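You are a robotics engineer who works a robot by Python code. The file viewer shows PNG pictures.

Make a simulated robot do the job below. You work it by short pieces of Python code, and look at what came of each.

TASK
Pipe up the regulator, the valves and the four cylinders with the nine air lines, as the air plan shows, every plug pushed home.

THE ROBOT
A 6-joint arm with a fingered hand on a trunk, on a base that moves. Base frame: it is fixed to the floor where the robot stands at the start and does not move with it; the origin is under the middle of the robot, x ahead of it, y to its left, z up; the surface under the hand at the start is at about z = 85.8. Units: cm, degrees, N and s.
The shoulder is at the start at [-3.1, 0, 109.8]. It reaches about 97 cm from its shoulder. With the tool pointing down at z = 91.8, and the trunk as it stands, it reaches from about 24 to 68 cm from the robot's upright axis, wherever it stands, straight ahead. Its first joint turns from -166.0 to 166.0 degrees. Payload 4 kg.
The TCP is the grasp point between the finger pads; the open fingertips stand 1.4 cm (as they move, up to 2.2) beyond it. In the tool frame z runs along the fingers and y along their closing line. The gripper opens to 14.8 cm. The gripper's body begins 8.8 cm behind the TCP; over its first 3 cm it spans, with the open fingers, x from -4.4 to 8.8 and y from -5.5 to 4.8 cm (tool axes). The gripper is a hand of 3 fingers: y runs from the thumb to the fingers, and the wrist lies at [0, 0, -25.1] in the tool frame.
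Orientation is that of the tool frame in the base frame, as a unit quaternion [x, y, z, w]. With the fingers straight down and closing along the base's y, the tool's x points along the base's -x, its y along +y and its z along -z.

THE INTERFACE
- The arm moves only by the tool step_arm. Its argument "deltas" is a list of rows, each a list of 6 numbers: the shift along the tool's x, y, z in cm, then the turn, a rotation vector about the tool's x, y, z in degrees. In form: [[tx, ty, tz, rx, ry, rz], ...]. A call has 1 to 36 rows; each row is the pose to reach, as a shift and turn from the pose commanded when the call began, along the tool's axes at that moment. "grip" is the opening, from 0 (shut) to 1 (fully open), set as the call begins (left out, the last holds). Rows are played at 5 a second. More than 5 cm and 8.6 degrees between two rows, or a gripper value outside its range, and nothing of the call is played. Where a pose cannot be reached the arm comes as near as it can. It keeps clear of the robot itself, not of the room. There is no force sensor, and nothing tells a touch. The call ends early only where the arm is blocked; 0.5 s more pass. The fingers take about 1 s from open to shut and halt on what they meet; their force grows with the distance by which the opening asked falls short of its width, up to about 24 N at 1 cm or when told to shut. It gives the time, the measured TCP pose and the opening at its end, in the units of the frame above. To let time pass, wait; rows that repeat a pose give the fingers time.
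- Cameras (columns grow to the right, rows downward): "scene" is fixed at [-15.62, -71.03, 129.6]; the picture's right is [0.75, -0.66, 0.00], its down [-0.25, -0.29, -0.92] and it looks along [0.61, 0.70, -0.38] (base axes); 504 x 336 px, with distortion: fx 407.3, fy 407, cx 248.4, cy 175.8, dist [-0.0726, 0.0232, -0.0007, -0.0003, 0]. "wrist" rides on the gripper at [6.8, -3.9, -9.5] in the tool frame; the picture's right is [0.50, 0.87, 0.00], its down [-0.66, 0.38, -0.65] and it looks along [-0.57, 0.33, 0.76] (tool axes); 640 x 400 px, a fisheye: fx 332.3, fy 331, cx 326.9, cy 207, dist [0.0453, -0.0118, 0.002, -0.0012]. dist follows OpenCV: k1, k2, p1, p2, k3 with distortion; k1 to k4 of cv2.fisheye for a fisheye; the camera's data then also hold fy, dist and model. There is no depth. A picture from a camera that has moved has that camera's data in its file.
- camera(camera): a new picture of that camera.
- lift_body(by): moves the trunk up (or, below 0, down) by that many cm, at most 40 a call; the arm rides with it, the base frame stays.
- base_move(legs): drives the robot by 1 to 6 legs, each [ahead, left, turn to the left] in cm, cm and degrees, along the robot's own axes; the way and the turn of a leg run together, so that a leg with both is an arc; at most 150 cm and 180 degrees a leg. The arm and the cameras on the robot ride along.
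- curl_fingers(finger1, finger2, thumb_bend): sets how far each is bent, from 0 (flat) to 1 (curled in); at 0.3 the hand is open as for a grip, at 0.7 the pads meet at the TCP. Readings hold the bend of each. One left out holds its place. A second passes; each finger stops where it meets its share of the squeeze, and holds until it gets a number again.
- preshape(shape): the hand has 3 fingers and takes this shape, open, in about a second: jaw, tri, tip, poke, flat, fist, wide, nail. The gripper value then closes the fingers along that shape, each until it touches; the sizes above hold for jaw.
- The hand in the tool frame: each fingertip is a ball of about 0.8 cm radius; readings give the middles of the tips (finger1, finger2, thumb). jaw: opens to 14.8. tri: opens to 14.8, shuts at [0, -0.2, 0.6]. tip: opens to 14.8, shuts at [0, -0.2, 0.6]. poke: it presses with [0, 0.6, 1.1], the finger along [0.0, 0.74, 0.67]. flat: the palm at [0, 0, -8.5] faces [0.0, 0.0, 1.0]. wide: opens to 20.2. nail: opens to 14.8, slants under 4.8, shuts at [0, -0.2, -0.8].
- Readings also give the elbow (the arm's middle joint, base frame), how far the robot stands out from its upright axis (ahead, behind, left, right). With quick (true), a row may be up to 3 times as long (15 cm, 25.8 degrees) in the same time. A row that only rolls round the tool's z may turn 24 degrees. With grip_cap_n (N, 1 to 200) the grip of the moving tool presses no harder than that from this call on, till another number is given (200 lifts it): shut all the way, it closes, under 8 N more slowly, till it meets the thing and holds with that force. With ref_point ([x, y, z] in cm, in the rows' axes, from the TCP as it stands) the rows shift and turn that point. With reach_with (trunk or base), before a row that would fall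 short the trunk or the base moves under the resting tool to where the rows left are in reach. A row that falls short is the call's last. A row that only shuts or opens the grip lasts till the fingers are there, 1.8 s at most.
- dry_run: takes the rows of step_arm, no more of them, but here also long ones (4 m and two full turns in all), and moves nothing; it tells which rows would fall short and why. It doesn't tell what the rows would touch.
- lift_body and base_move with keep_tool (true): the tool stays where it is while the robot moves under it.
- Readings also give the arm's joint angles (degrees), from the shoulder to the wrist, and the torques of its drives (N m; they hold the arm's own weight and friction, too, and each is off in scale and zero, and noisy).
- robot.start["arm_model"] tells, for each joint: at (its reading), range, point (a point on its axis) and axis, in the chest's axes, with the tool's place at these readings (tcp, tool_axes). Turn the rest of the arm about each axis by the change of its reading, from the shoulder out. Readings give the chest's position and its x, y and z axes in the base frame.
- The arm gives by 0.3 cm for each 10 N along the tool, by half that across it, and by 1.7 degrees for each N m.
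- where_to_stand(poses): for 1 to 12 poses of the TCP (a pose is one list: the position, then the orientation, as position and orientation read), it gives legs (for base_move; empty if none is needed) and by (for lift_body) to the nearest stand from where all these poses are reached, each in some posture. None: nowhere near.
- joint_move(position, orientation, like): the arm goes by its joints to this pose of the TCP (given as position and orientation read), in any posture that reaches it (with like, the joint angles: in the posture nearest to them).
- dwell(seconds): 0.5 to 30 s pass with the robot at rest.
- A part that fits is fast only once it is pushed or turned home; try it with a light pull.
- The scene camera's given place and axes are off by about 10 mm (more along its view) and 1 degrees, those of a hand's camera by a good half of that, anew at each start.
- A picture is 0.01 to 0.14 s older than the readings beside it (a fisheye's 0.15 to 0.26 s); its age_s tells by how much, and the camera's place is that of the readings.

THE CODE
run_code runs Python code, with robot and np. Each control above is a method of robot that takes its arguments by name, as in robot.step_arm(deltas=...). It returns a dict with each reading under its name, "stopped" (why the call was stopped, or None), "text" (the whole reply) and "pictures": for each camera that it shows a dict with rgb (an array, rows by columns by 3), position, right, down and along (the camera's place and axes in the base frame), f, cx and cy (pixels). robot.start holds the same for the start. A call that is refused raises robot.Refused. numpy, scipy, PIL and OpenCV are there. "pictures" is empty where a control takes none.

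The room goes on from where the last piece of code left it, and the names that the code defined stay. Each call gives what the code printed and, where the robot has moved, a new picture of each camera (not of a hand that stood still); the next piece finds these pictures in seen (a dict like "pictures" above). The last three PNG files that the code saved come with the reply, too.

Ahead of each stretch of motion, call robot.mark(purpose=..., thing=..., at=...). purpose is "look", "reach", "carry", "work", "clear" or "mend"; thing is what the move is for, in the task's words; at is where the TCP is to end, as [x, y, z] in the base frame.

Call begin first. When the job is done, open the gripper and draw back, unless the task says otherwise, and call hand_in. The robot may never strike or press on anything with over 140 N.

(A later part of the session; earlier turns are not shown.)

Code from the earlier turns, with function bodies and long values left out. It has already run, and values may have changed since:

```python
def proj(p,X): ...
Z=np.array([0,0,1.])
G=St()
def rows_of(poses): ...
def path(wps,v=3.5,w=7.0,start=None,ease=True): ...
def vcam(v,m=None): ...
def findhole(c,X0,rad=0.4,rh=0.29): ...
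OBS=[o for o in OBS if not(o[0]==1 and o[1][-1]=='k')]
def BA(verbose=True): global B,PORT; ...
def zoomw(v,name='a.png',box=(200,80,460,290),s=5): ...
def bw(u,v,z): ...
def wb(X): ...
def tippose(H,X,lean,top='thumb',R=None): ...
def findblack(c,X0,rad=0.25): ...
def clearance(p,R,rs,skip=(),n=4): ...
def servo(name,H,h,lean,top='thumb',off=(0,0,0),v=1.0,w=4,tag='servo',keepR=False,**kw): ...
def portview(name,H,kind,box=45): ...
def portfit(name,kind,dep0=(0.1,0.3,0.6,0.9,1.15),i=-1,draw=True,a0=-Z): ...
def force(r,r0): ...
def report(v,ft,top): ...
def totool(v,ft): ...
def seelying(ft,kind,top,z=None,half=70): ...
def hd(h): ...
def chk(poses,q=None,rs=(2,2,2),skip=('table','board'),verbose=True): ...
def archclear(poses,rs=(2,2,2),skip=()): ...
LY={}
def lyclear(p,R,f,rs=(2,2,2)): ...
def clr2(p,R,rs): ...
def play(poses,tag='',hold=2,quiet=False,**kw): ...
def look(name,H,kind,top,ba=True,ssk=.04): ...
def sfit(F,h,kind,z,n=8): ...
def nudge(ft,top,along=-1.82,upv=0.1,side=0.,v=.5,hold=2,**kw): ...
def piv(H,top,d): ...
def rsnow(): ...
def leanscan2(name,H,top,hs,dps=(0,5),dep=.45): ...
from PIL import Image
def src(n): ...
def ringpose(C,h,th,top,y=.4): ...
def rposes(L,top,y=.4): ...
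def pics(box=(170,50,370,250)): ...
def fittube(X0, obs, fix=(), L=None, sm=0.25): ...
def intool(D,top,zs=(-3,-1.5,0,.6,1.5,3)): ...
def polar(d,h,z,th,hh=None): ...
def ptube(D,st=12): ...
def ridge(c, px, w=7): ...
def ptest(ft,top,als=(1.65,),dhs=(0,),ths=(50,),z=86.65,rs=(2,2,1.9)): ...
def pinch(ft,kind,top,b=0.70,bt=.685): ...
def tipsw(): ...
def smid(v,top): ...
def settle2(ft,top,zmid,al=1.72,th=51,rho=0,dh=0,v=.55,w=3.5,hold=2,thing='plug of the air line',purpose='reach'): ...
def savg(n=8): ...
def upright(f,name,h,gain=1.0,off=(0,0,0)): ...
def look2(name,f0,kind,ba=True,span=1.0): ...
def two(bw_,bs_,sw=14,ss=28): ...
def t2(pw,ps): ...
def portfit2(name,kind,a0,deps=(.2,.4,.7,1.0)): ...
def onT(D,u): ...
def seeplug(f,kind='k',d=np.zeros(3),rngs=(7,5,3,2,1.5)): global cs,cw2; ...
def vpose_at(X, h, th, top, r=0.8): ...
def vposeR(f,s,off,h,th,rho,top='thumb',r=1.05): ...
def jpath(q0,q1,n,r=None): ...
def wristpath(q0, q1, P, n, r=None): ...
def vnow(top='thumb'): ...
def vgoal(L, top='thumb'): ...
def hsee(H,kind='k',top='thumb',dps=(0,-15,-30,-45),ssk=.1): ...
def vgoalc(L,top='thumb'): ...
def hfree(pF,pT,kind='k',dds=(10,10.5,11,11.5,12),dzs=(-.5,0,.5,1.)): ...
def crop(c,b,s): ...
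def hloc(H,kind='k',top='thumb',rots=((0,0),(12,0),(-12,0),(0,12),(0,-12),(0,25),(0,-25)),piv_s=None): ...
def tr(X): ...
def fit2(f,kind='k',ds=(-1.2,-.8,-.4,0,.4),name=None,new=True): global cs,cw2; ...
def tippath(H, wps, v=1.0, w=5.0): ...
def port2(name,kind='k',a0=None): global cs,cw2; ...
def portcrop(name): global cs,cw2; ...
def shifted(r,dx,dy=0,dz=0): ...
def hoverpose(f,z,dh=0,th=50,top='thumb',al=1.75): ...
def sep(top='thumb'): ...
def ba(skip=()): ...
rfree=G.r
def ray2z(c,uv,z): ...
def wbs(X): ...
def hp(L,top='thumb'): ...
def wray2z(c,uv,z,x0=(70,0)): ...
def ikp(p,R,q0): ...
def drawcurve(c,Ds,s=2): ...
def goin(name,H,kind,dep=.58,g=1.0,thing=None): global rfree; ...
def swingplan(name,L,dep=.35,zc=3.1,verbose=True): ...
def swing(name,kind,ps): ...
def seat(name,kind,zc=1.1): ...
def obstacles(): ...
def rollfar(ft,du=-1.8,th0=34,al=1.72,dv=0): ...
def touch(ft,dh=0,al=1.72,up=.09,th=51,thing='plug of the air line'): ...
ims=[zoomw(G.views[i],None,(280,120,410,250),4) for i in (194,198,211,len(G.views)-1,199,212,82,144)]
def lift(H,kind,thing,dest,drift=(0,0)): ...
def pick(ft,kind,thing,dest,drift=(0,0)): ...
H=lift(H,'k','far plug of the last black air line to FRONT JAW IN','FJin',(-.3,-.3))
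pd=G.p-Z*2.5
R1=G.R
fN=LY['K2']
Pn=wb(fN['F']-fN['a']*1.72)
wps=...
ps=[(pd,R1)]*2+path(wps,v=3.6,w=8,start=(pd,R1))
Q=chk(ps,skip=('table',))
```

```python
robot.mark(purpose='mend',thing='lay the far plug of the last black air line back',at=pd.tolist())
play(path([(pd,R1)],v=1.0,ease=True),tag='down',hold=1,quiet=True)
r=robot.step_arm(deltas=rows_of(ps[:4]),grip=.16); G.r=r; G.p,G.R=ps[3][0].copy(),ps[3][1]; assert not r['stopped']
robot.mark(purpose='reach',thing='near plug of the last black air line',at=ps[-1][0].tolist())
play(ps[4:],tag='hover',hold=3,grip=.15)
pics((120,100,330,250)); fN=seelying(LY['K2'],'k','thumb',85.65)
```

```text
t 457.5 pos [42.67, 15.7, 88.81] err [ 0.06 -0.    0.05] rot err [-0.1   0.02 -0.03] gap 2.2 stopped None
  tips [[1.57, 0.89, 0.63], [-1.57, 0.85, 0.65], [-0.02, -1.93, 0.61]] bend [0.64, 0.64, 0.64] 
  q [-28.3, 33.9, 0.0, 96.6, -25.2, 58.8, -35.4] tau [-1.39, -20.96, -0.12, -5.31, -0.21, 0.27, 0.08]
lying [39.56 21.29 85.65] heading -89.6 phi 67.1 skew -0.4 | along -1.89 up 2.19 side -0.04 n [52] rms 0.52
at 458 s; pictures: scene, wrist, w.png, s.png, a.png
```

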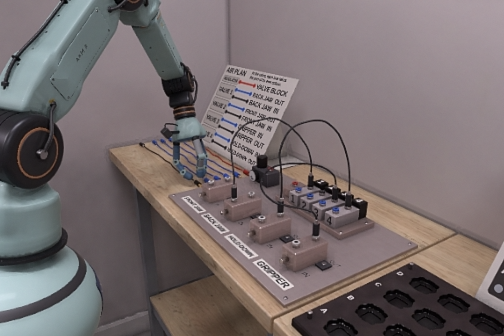

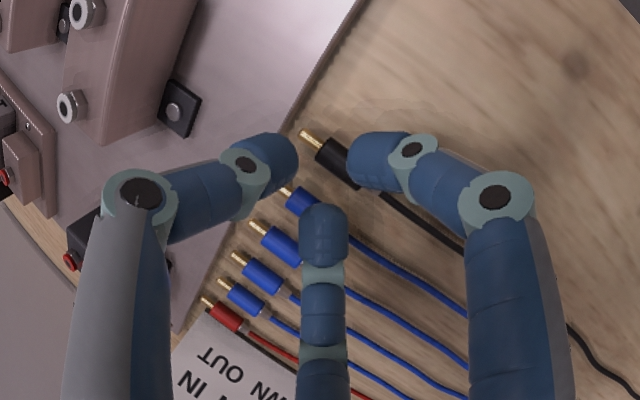

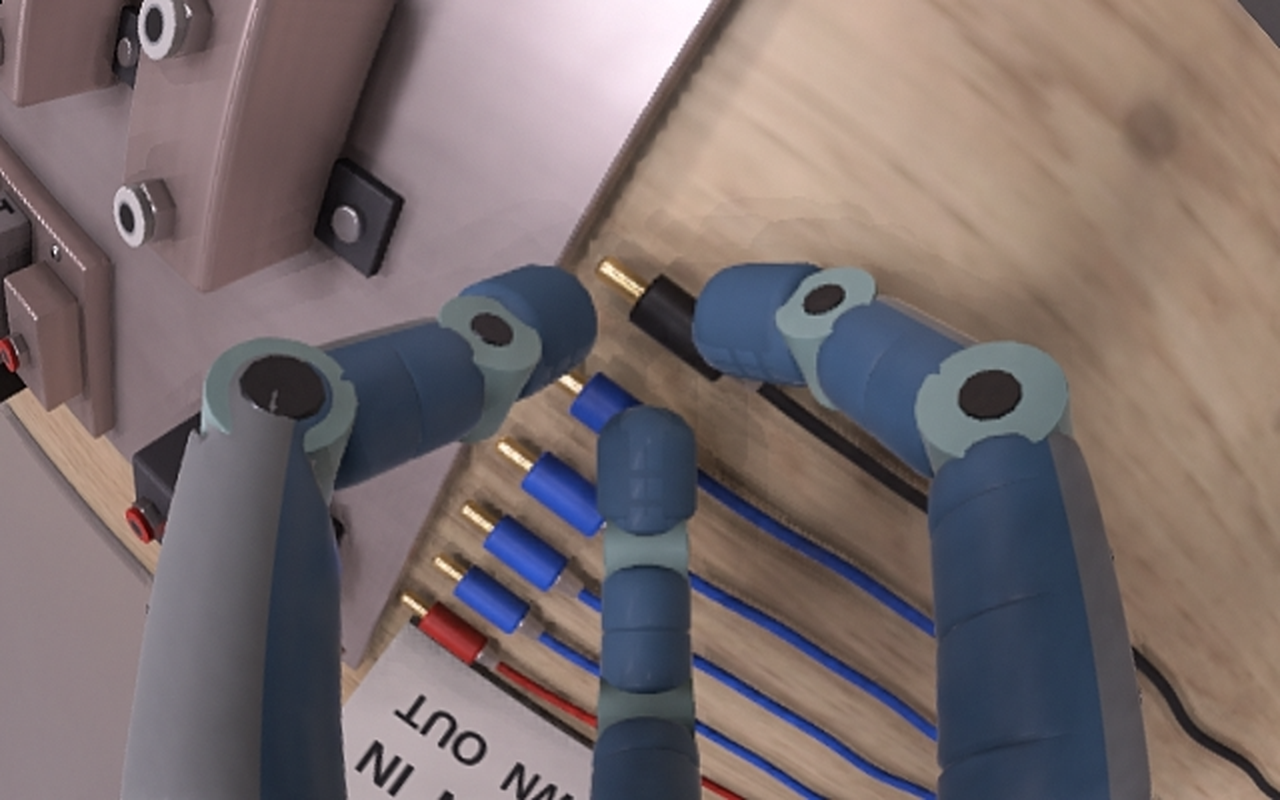

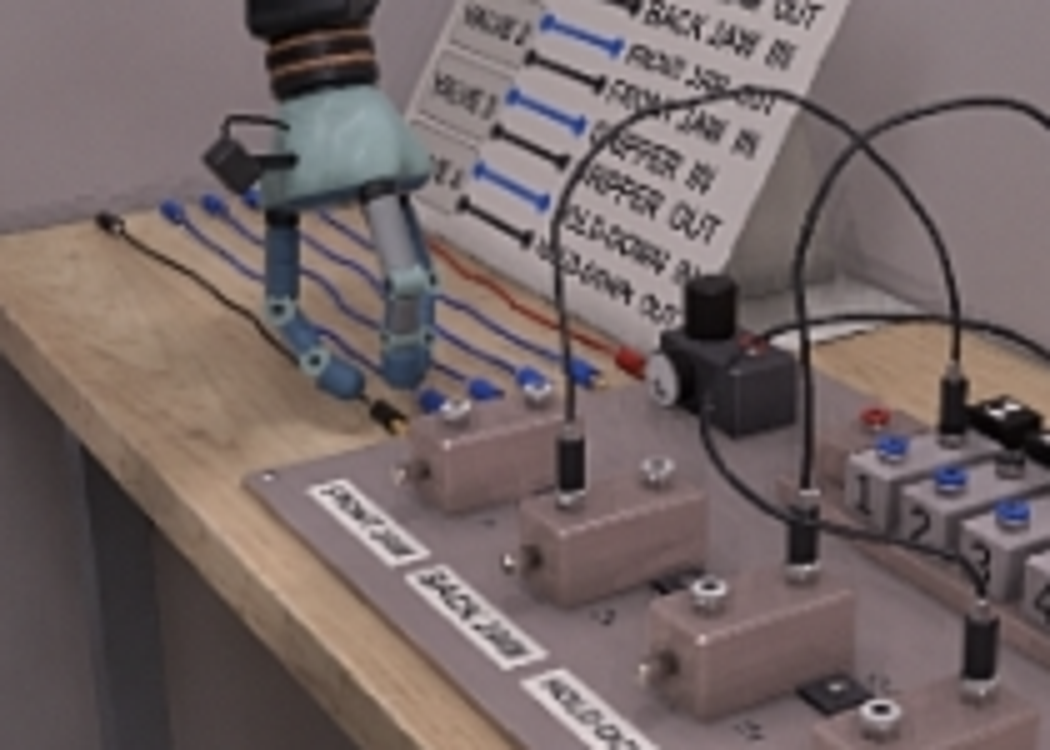

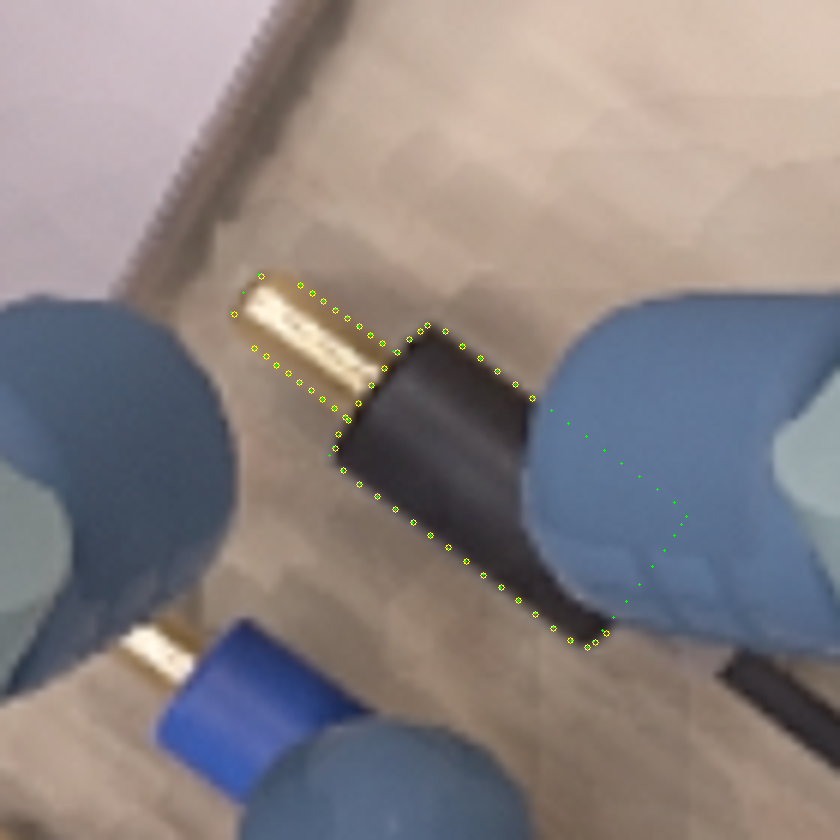

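```python
wps=rollfar(fN,th0=31); ps=path(wps,v=.7,w=4.5); chk(ps,skip=('table',),rs=rsnow()); print([lyclear(p,R,LY['B_a'],rsnow())[0] for p,R in ps])
r0=G.r; play(ps,tag='roll',hold=2); print(force(G.r,r0))
fN3=seelying(dict(fN,F=fN['F']+bw(-1.6,0,0)),'k','thumb',85.63)
```

```text
rows 9 end q [-37.  50.   0.  82. -37.  85. -24.] min margin [127.  68.  99.  51. 127.  30. 138.] min q6 60 max step 4 err 0.01 clear ((1.76, 'th.2', 'board'), 3)
[1.02, 0.67, 0.29, 0.25, 0.36, 0.5, 0.59, 0.66, 0.66]
t 459.8 pos [40.87, 16.32, 87.23] err [-0.06 -0.02 -0.01] rot err [ 0.26 -0.06 -0.08] gap 2.25 stopped None
  tips [[1.57, 0.89, 0.63], [-1.57, 0.85, 0.65], [-0.02, -1.93, 0.61]] bend [0.64, 0.64, 0.64] 
  q [-36.5, 49.5, 0.0, 82.8, -36.5, 84.2, -24.2] tau [-1.77, -22.95, -0.03, -4.4, -0.31, 0.56, 0.02]
[ 0.35  0.17 -1.72]
lying [37.88 21.3  85.59] heading -96.2 phi 40.3 skew 6.6 | along -1.64 up 0.59 side -0.34 n [52] rms 0.61
at 460 s; pictures: scene, wrist, a.png
```

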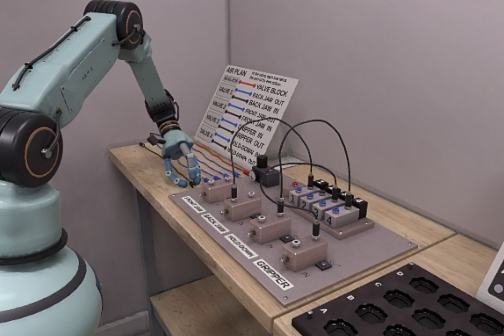

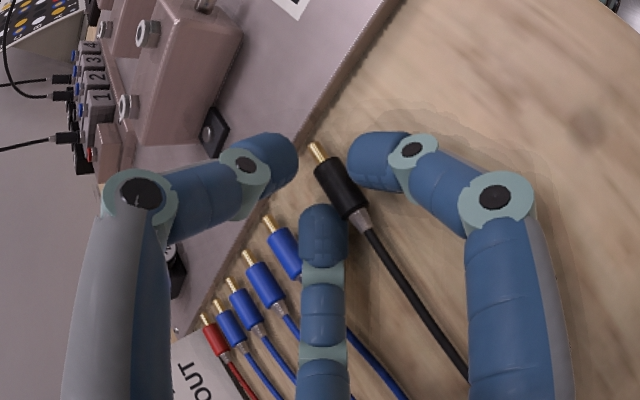

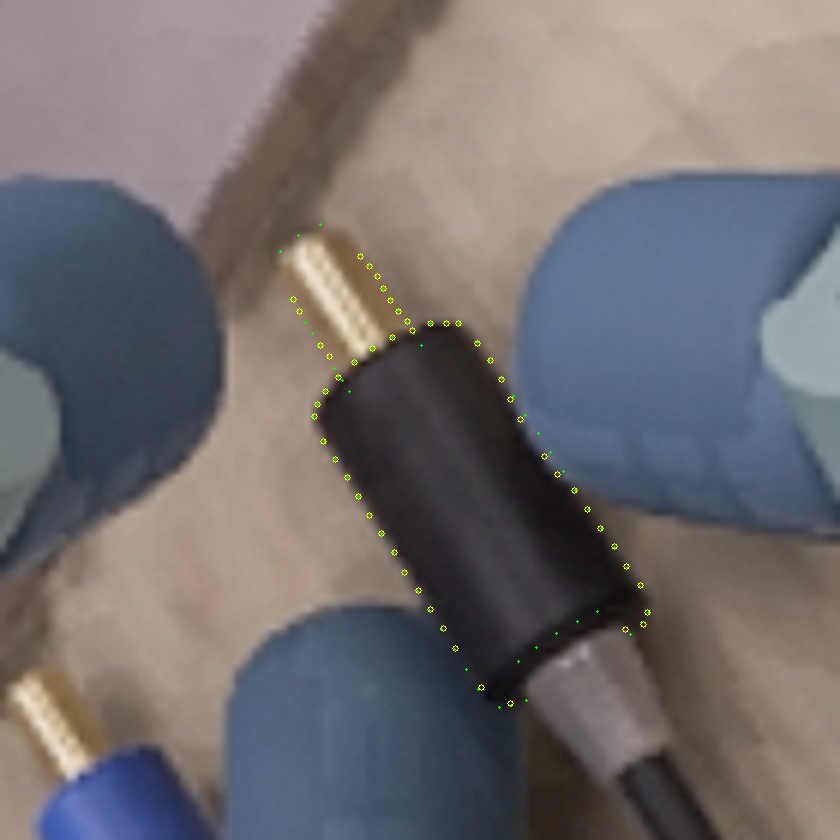

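```python
r0=touch(fN3,dh=3,thing='near plug of the last black air line'); fN4=seelying(fN3,'k','thumb',85.58)
```

```text
settle [ 0.35  0.07 -0.49]
t 461.4 pos [41.31, 16.35, 86.88] err [ 0.02 -0.01  0.13] rot err [0.2  0.18 0.12] gap 2.24 stopped None
  tips [[1.61, 0.81, 0.5], [-1.65, 0.74, 0.49], [-0.02, -1.93, 0.61]] bend [0.65, 0.65, 0.64] 
  q [-35.7, 52.0, 0.0, 78.6, -35.0, 87.5, -23.8] tau [-1.34, -22.81, -0.1, -4.12, -0.25, 0.04, 0.08]
force [-0.65 -0.13  2.24]
lying [37.87 21.3  85.54] heading -96.4 phi 38.7 skew 3.4 | along -1.81 up 0.36 side -0.02 n [46] rms 0.65
at 461 s; pictures: scene, wrist, a.png
```

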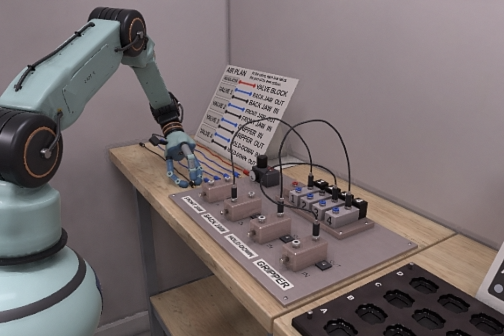

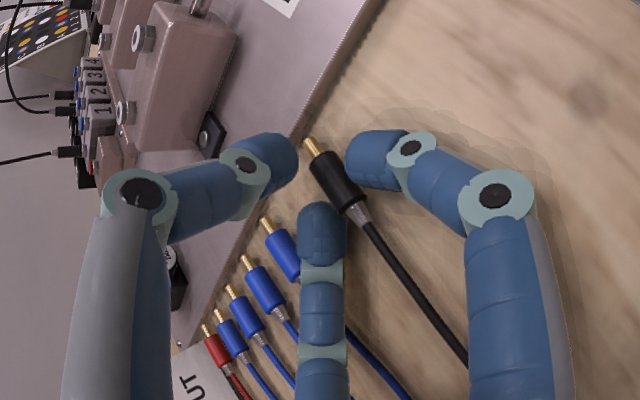

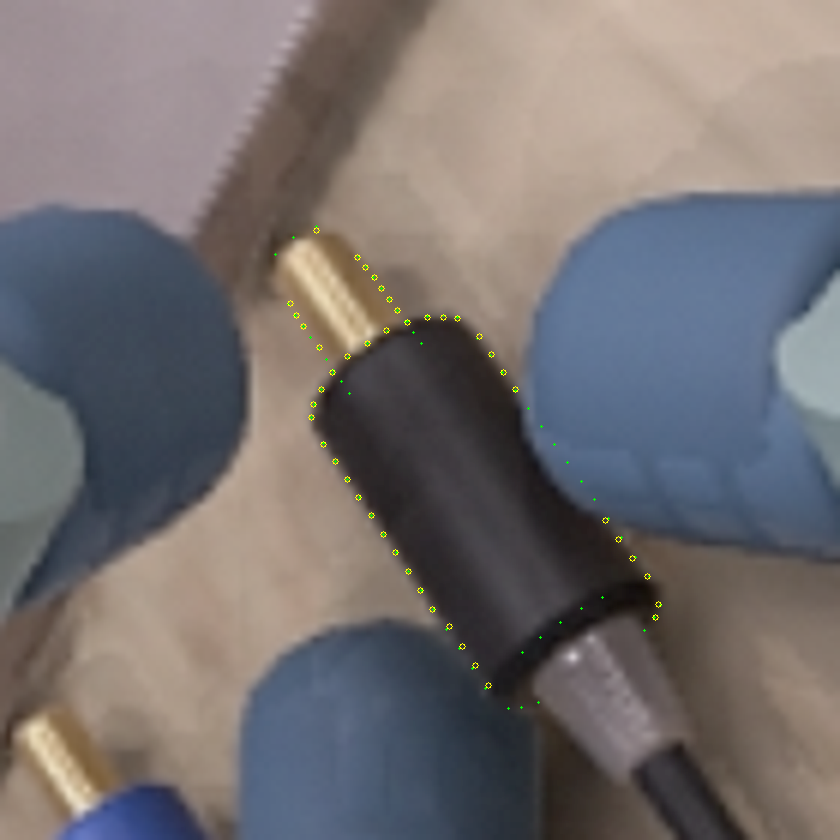

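```python
H=pick(fN4,'k','near plug of the last black air line to FRONT JAW IN','FJin',(0,0))
```

```text
t 462.3 pos [41.33, 16.37, 86.84] err [0.04 0.01 0.09] rot err [0.2  0.18 0.12] gap 1.3 stopped None
  tips [[1.16, 0.59, 0.91], [-1.3, 0.55, 0.71], [-0.02, -1.93, 0.61]] bend [0.66, 0.66, 0.64] 
  q [-35.7, 52.1, 0.0, 78.6, -35.0, 87.5, -23.8] tau [-1.36, -23.21, -0.29, -4.71, -0.25, 0.49, 0.0]
r [1.3  1.41 1.93]
in hand F [ 0.03 -0.21  2.34] a [ 0.03 -0.59  0.8 ] phi 36.5 skew 1.9 | along -1.70 up 0.28 side 0.04 n [40] rms 0.60
sep 2.47
t 463.5 pos [41.27, 16.3, 89.4] err [-0.02 -0.06  0.05] rot err [0.44 0.1  0.27] gap 1.36 stopped None
  tips [[1.31, 0.68, 0.86], [-1.25, 0.58, 0.82], [-0.02, -1.93, 0.61]] bend [0.66, 0.66, 0.64] 
  q [-35.9, 49.4, 0.0, 79.3, -34.8, 89.2, -24.8] tau [-1.87, -24.18, 0.02, -5.46, -0.4, 0.75, 0.0]
sep 2.56
in hand F [ 0.03 -0.15  2.36] a [-0.01 -0.58  0.81] phi 35.5 skew -0.6 | along -1.68 up 0.25 side 0.02 n [38] rms 0.53
in hand F [ 0.03 -0.15  2.35] a [-0.01 -0.58  0.81] phi 35.5 skew -0.6 | along -1.68 up 0.25 side 0.02 n [38] rms 0.52
in hand F [ 0.02 -0.14  2.36] a [-0.01 -0.58  0.82] phi 35.3 skew -0.9 | along -1.69 up 0.24 side 0.02 n [38] rms 0.48
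BEST phi 35.3 skew -0.9 | along -1.69 up 0.24 side 0.02 n [38] rms 0.48 world F [37.96 21.16 87.94] [-0.04 -1.   -0.07] r [1.48 1.38 1.93]
at 464 s; pictures: scene, wrist, a.png
```

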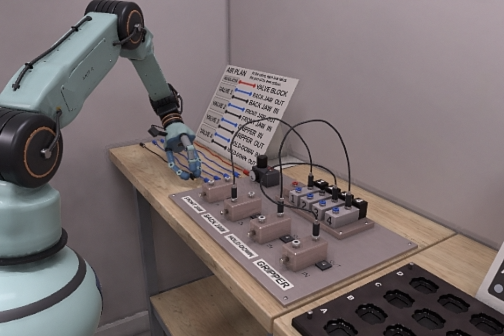

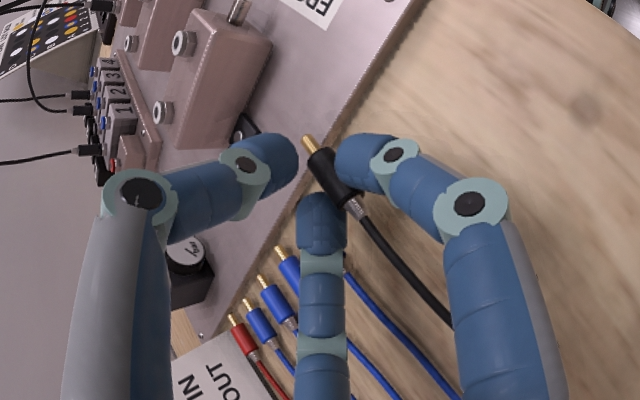

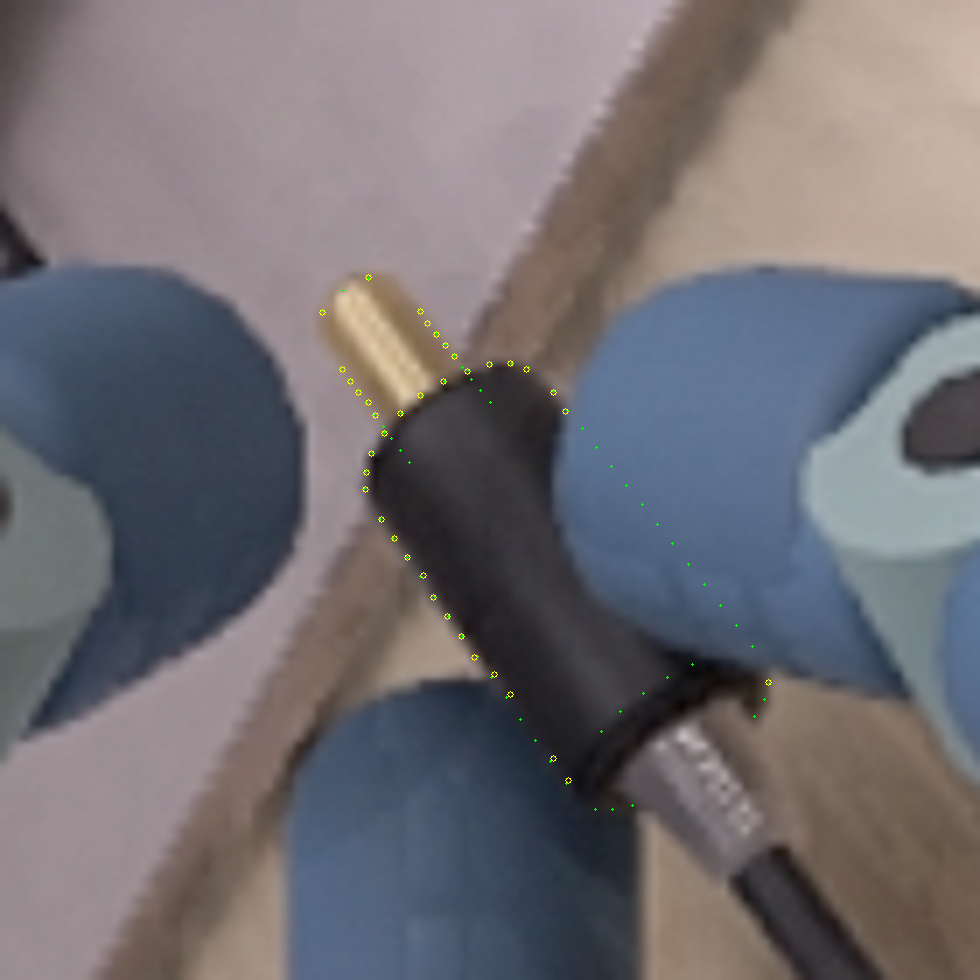

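```python
H38=piv(H,'thumb',4); pe,Re=tippose(H38,PORT['FJin']+Z*1.4,hd(242))
wps=hp([(38,20.5,94.5,265,38),(38,15,100,256,5),(37.9,10.7,100,245,-27)])+[(pe,Re)]
ps=path(wps,v=2.2,w=7); Q=chk(ps,skip=('table',),rs=rsnow()); print(archclear(ps,rsnow())[0]); print(np.round(Q[::3,:7]))
assert Q[:,7].max()<.1 and Q[:,3].max()<145
play(ps,tag='hover',hold=2); print(sep()); H=hsee(H,'k','thumb',dps=(0,8,16)); H=look('FJin',H,'k','thumb'); pics((120,100,330,250))
```

```text
rows 17 end q [  17.   10.    0.  136.   78.   40. -138.] min margin [128.  71.  99.  11.  86.  27.  34.] min q6 38 max step 16 err 0.02 clear ((2.42, 'th.2', 'c_FJin'), 16)
(0.4, 'f2.0', 'K1', 16)
[[ -36.   47.    0.   81.  -34.   88.  -25.]
 [ -31.   32.    0.   92.  -29.   78.  -29.]
 [ -21.   16.    0.  104.  -18.   64.  -38.]
 [  -8.    6.    0.  115.    0.   48.  -56.]
 [   6.    1.    0.  126.   33.   38.  -89.]
 [  16.    8.    0.  135.   73.   39. -132.]]
t 467.4 pos [38.46, 3.31, 95.4] err [-0.1  -0.04  0.06] rot err [ 0.18 -0.07  0.07] gap 1.36 stopped None
  tips [[1.31, 0.68, 0.86], [-1.14, 0.55, 0.79], [-0.02, -1.93, 0.61]] bend [0.66, 0.66, 0.64] 
  q [17.0, 9.6, 0.0, 136.1, 77.8, 40.4, -137.9] tau [0.48, -12.72, -0.03, -4.54, 0.26, 0.49, 0.08]
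2.45
in hand F [ 0.09 -0.43  2.1 ] a [-0.01 -0.74  0.67] phi 47.5 skew -0.3 | along -1.64 up 0.24 side 0.02 n [47] rms 0.39
in hand F [ 0.13 -0.45  2.03] a [-0.   -0.74  0.67] phi 48.0 skew -0.3 | along -1.60 up 0.18 side 0.06 n [46] rms 0.54
in hand F [ 0.14 -0.46  2.03] a [-0.   -0.74  0.67] phi 48.1 skew -0.2 | along -1.60 up 0.18 side 0.06 n [46] rms 0.55
BEST phi 47.5 skew -0.3 | along -1.64 up 0.24 side 0.02 n [47] rms 0.39 world F [37.84 10.65 93.42] [-0.07 -0.12 -0.99] r [1.48 1.27 1.93]
in hand F [ 0.13 -0.45  2.03] a [-0.01 -0.74  0.67] phi 47.9 skew -0.3 | along -1.60 up 0.18 side 0.06 n [46] rms 0.51
tip-port (u,v,z) [-0.3  -0.39  1.51] axis [-0.07 -0.13 -0.99] tilt 8.6
at 468 s; pictures: scene, wrist, a.png, w.png, s.png
```

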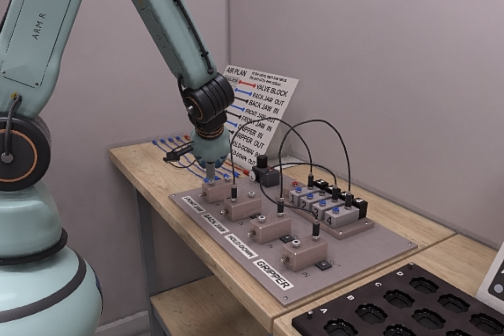

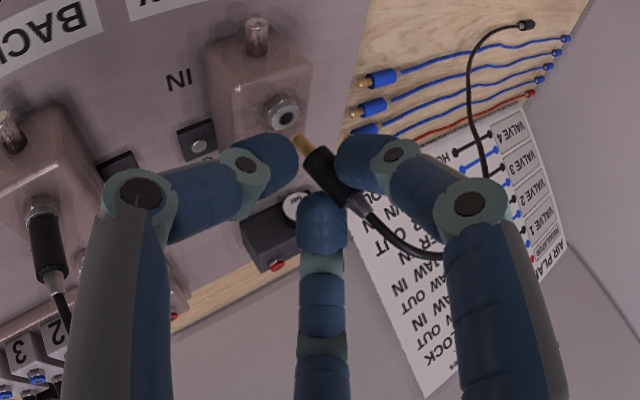

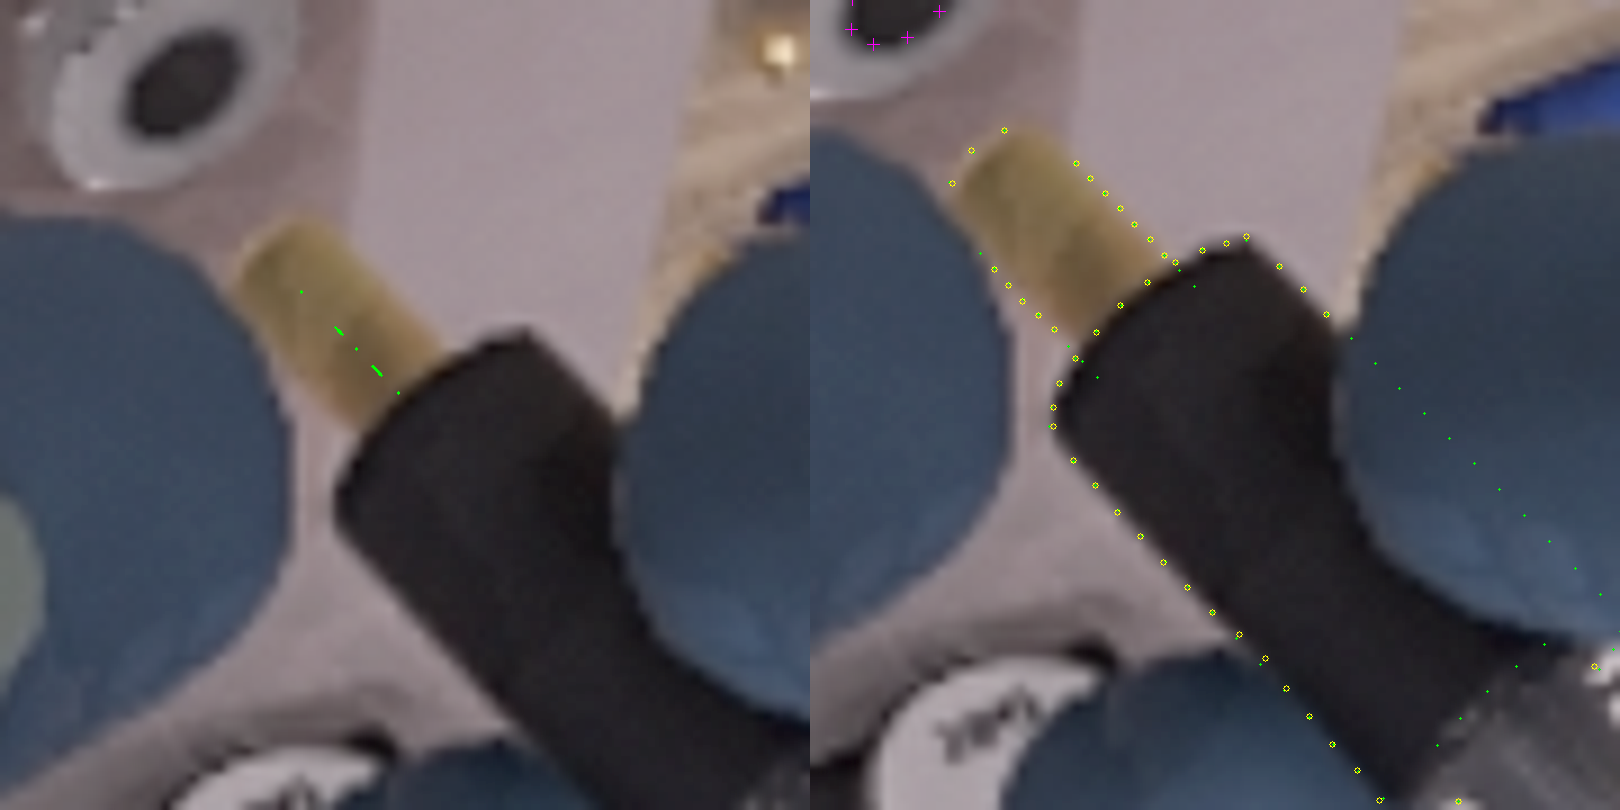

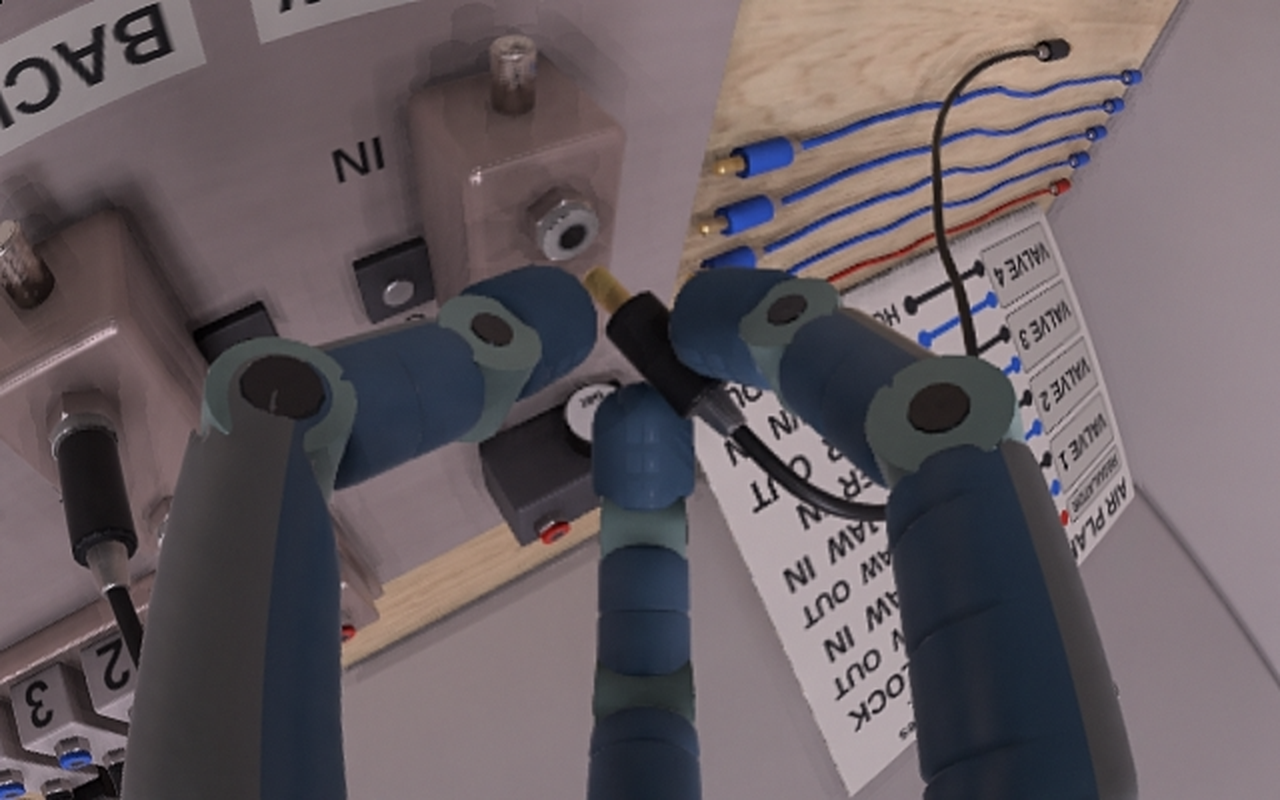

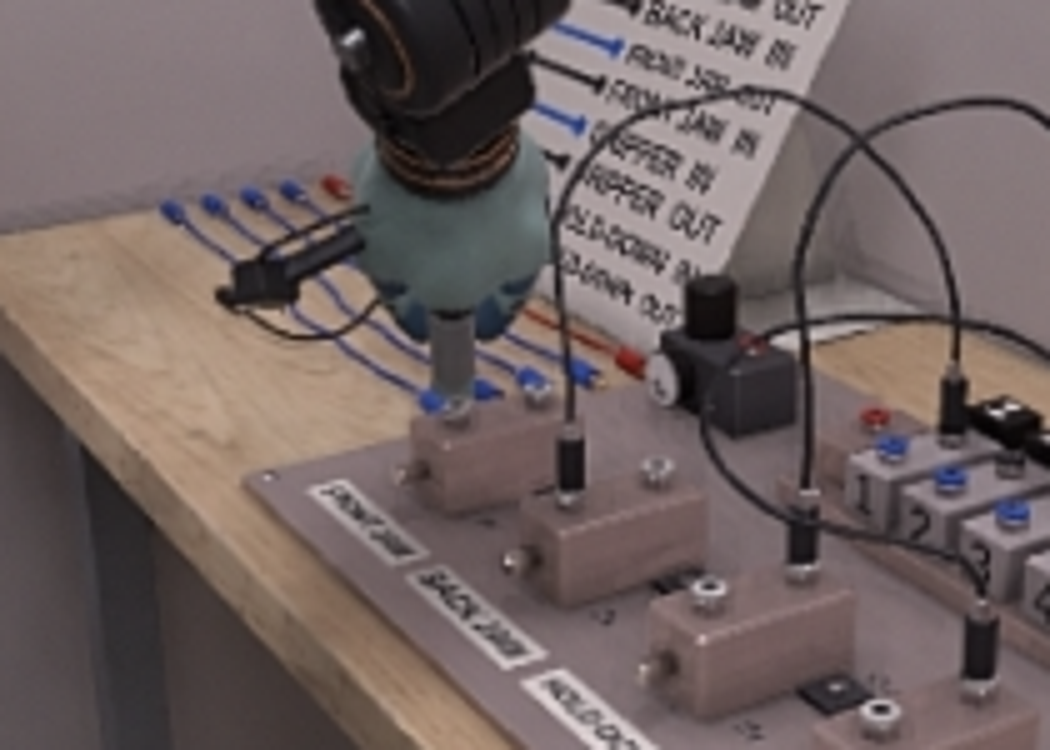

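```python
Hs=piv(dict(H,F=H['F']+np.array([-.025,.012,.04])),'thumb',1.5)
p,R=tippose(Hs,PORT['FJin']-Z*.5,hd(243)); print(clearance(p,R,rsnow(),skip=('c_FJin',),n=2),np.round(ikp(p,R,G.r['joint angles'])))
servo('FJin',Hs,.35,hd(243)); H=look('FJin',H,'k','thumb')
```

```text
[(0.72, 'th.2', 'FJ'), (2.66, 'th.0', 'BJ')] [  22.   18.    0.  138.   92.   50. -159.    0.]
t 469.1 pos [38.61, 3.21, 94.12] err [ 0.01 -0.1   0.1 ] rot err [ 0.2   0.17 -0.01] gap 1.36 stopped None
  tips [[1.31, 0.68, 0.86], [-1.14, 0.55, 0.79], [-0.02, -1.93, 0.61]] bend [0.66, 0.66, 0.64] 
  q [22.1, 16.3, 0.0, 138.2, 89.8, 50.6, -156.5] tau [0.84, -13.23, -0.12, -2.88, 0.25, 0.71, 0.03]
in hand F [ 0.1  -0.47  2.07] a [-0.01 -0.76  0.65] phi 49.2 skew -0.3 | along -1.63 up 0.23 side 0.02 n [41] rms 0.62
tip-port (u,v,z) [ 0.07 -0.07  0.33] axis [ 0.  0. -1.] tilt 0.2
at 469 s; pictures: scene, wrist, c.png, a.png
```

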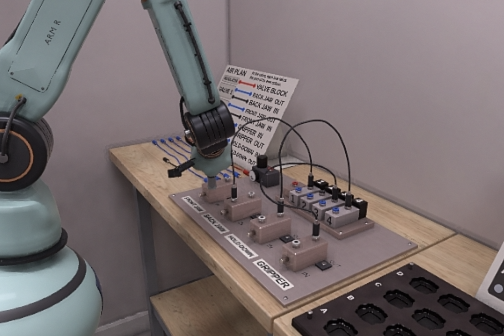

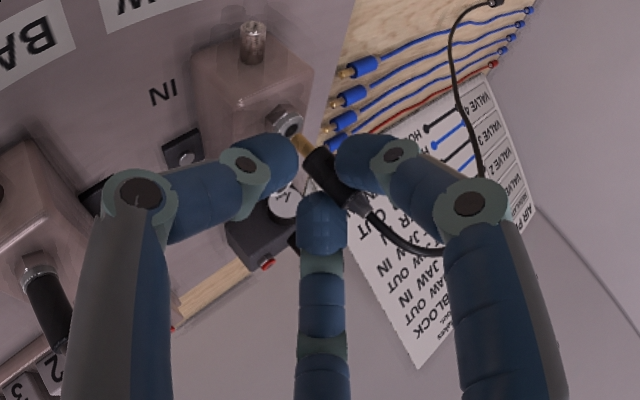

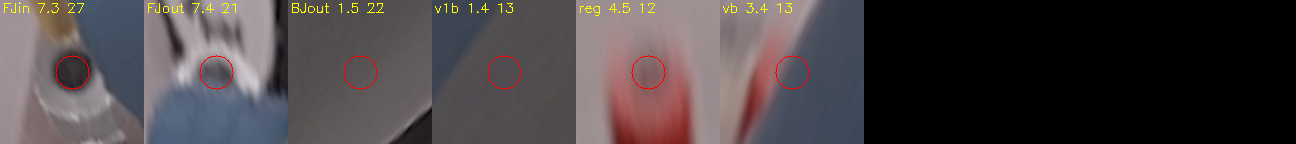

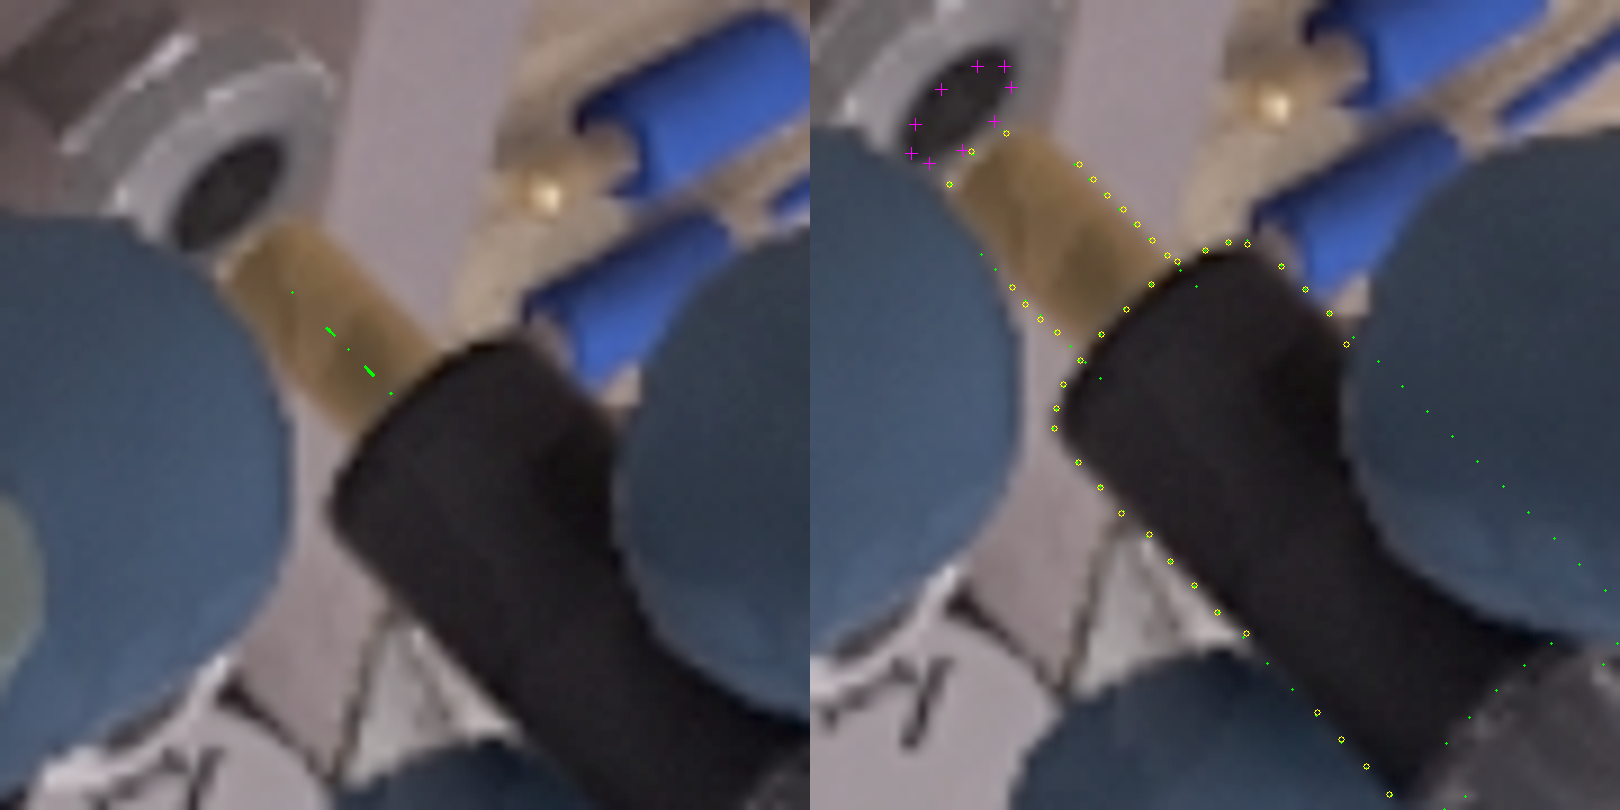

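```python
def addobs(name,rad=.25):
    i=len(G.views)-1; c=vcam(G.views[i]); X,uv,sc=(findblack if name[-1]=='k' else findhole)(c,PORT[name],rad)
    OBS[:]=[o for o in OBS if not(o[0]==i and o[1]==name)]; OBS.append((i,name,uv,.3)); print('px',uv-proj(c,PORT[name]),sc); BA(False)
addobs('FJin'); portview('FJin',H,'k')
f=goin('FJin',H,'k')
```

```text
px [-0.26 -1.62] 7.311027767883767
tip-port (u,v,z) [ 0.11 -0.08  0.38] axis [ 0.  0. -1.] tilt 0.2
t 471.0 pos [38.54, 3.3, 93.2] err [ 0.03 -0.12  0.14] rot err [ 0.2   0.17 -0.01] gap 1.44 stopped None
  tips [[1.2, 0.76, 0.77], [-1.26, 0.72, 0.66], [-0.02, -1.93, 0.61]] bend [0.66, 0.66, 0.64] 
  q [21.8, 17.9, 0.0, 138.5, 91.6, 50.5, -159.0] tau [0.61, -13.51, -0.16, -2.73, 0.08, 0.35, 0.11]
[0.49 0.68 1.11] 2.46
gap 0.93 axis [-0.03 -0.11 -0.99] tilt 6.4 at port [-0.01  0.03] [45] rms 0.44 sd [0.02 0.01 0.01 0.01 0.01] | tool F [ 0.07 -0.19  1.93] [-0.03 -0.83  0.56]
at 471 s; pictures: scene, wrist, a.png, b.png
```

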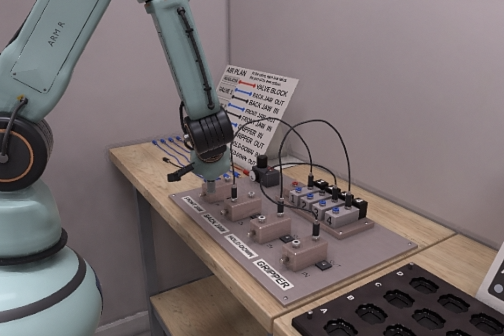

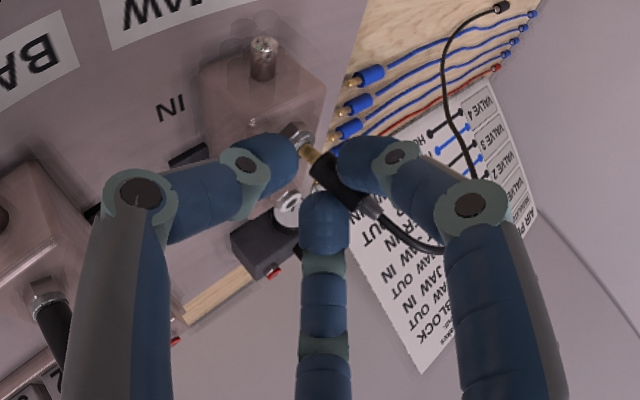

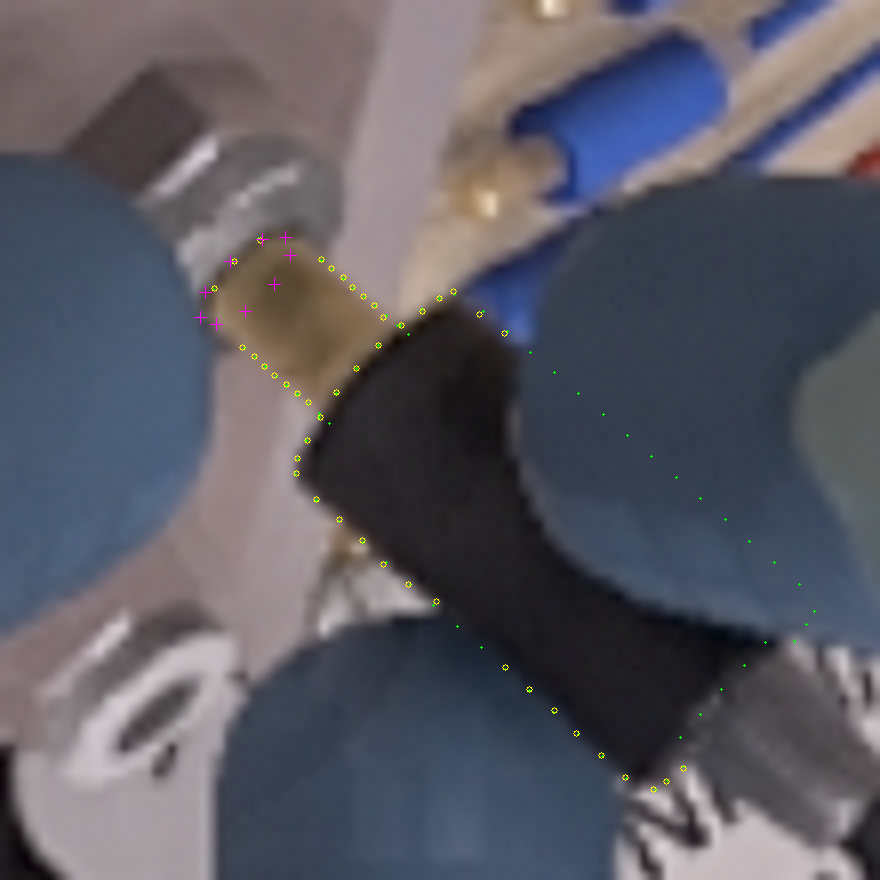

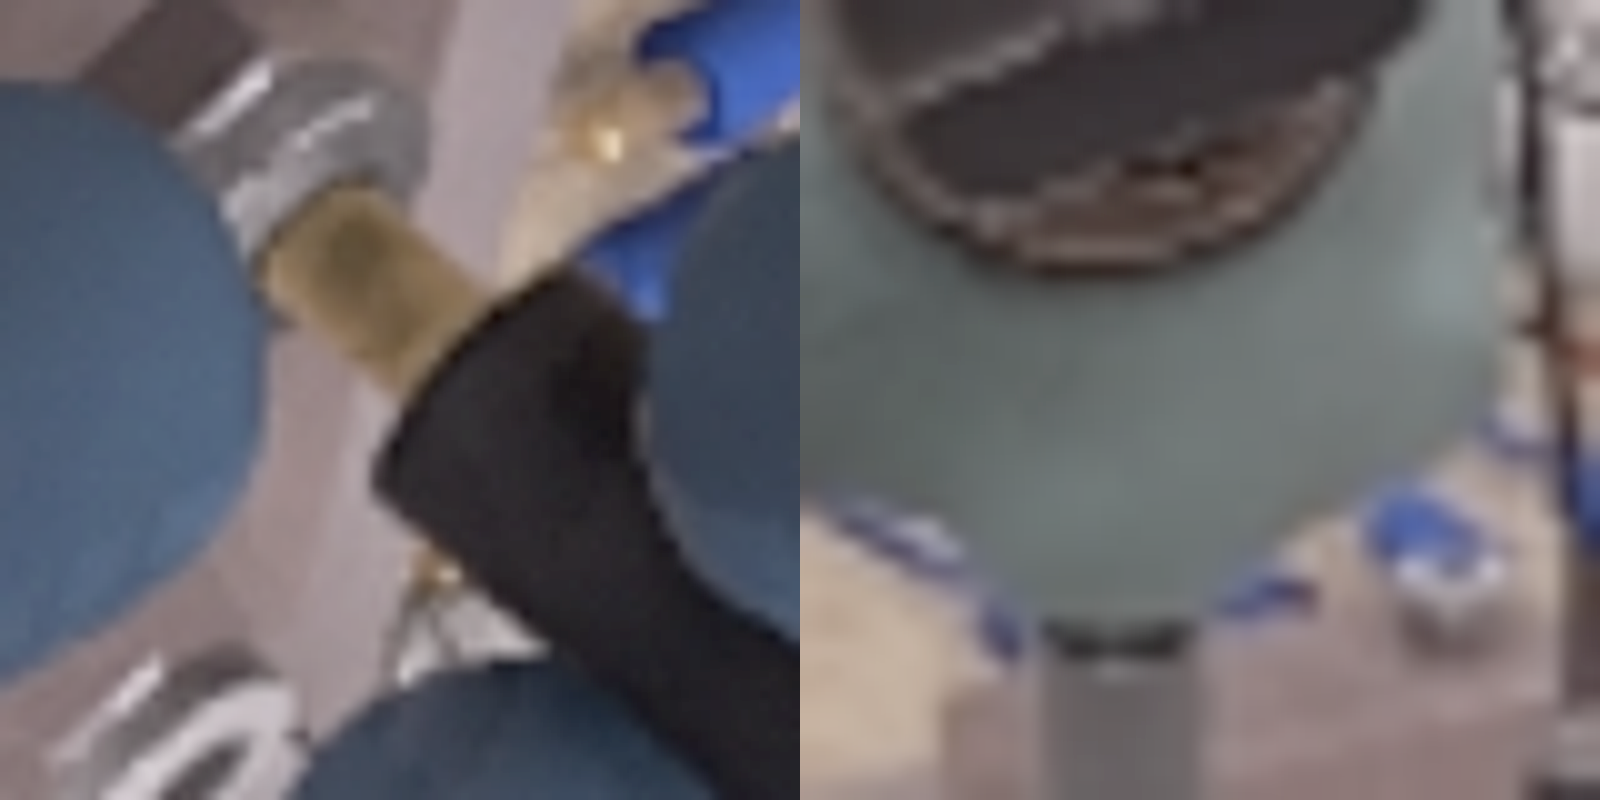

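```python
play([(G.p+bw(-.04,-.12,-.15),G.R),(G.p+bw(-.06,-.2,-.33),G.R)],tag='press',hold=2)
print(force(G.r,rfree),sep()); addobs if 0 else None
f=portfit('FJin','k',dep0=(.2,.35,.5)); print(report(G.views[-1],totool(G.views[-1],f),'thumb')); ps=swingplan('FJin',243)
```

```text
t 471.9 pos [38.48, 3.28, 92.77] err [0.06 0.05 0.04] rot err [ 0.2   0.17 -0.01] gap 1.33 stopped None
  tips [[0.97, 0.67, 0.9], [-1.08, 0.75, 0.66], [-0.02, -1.93, 0.61]] bend [0.66, 0.67, 0.64] 
  q [22.1, 18.3, 0.0, 138.6, 91.8, 50.6, -159.7] tau [0.62, -13.44, 0.01, -2.73, 0.16, 0.29, 0.04]
[0.06 0.57 1.53] 2.07
gap 0.85 axis [-0.07 -0.11 -0.99] tilt 7.8 at port [-0.01  0.05] [37] rms 0.83 sd [0.03 0.01 0.01 0.01 0.01] | tool F [-0.    0.12  1.9 ] [ 0.01 -0.84  0.54]
phi 57.1 skew 0.5 | along -1.10 up 0.62 side 0.04 n [37] rms 0.83
plug [0.25, 0.24, 0.25, 0.28, 0.31, 0.35, 0.4, 0.45, 0.5, 0.52] (0.39, 'th.2', 'FJ') [(-0.1, 'palm', 'K1', 0), (8.3, 'wrist', 'K3', 0)]
rows 10 end q [ -6.  13.   0. 118.  -2.  40. -46.] min margin [144.  94.  99.   9.  74.  68.  16.] min q6 28 max step 18 err 0.02 clear ((0.42, 'th.2', 'FJ'), 0)
at 472 s; pictures: scene, wrist, a.png
```

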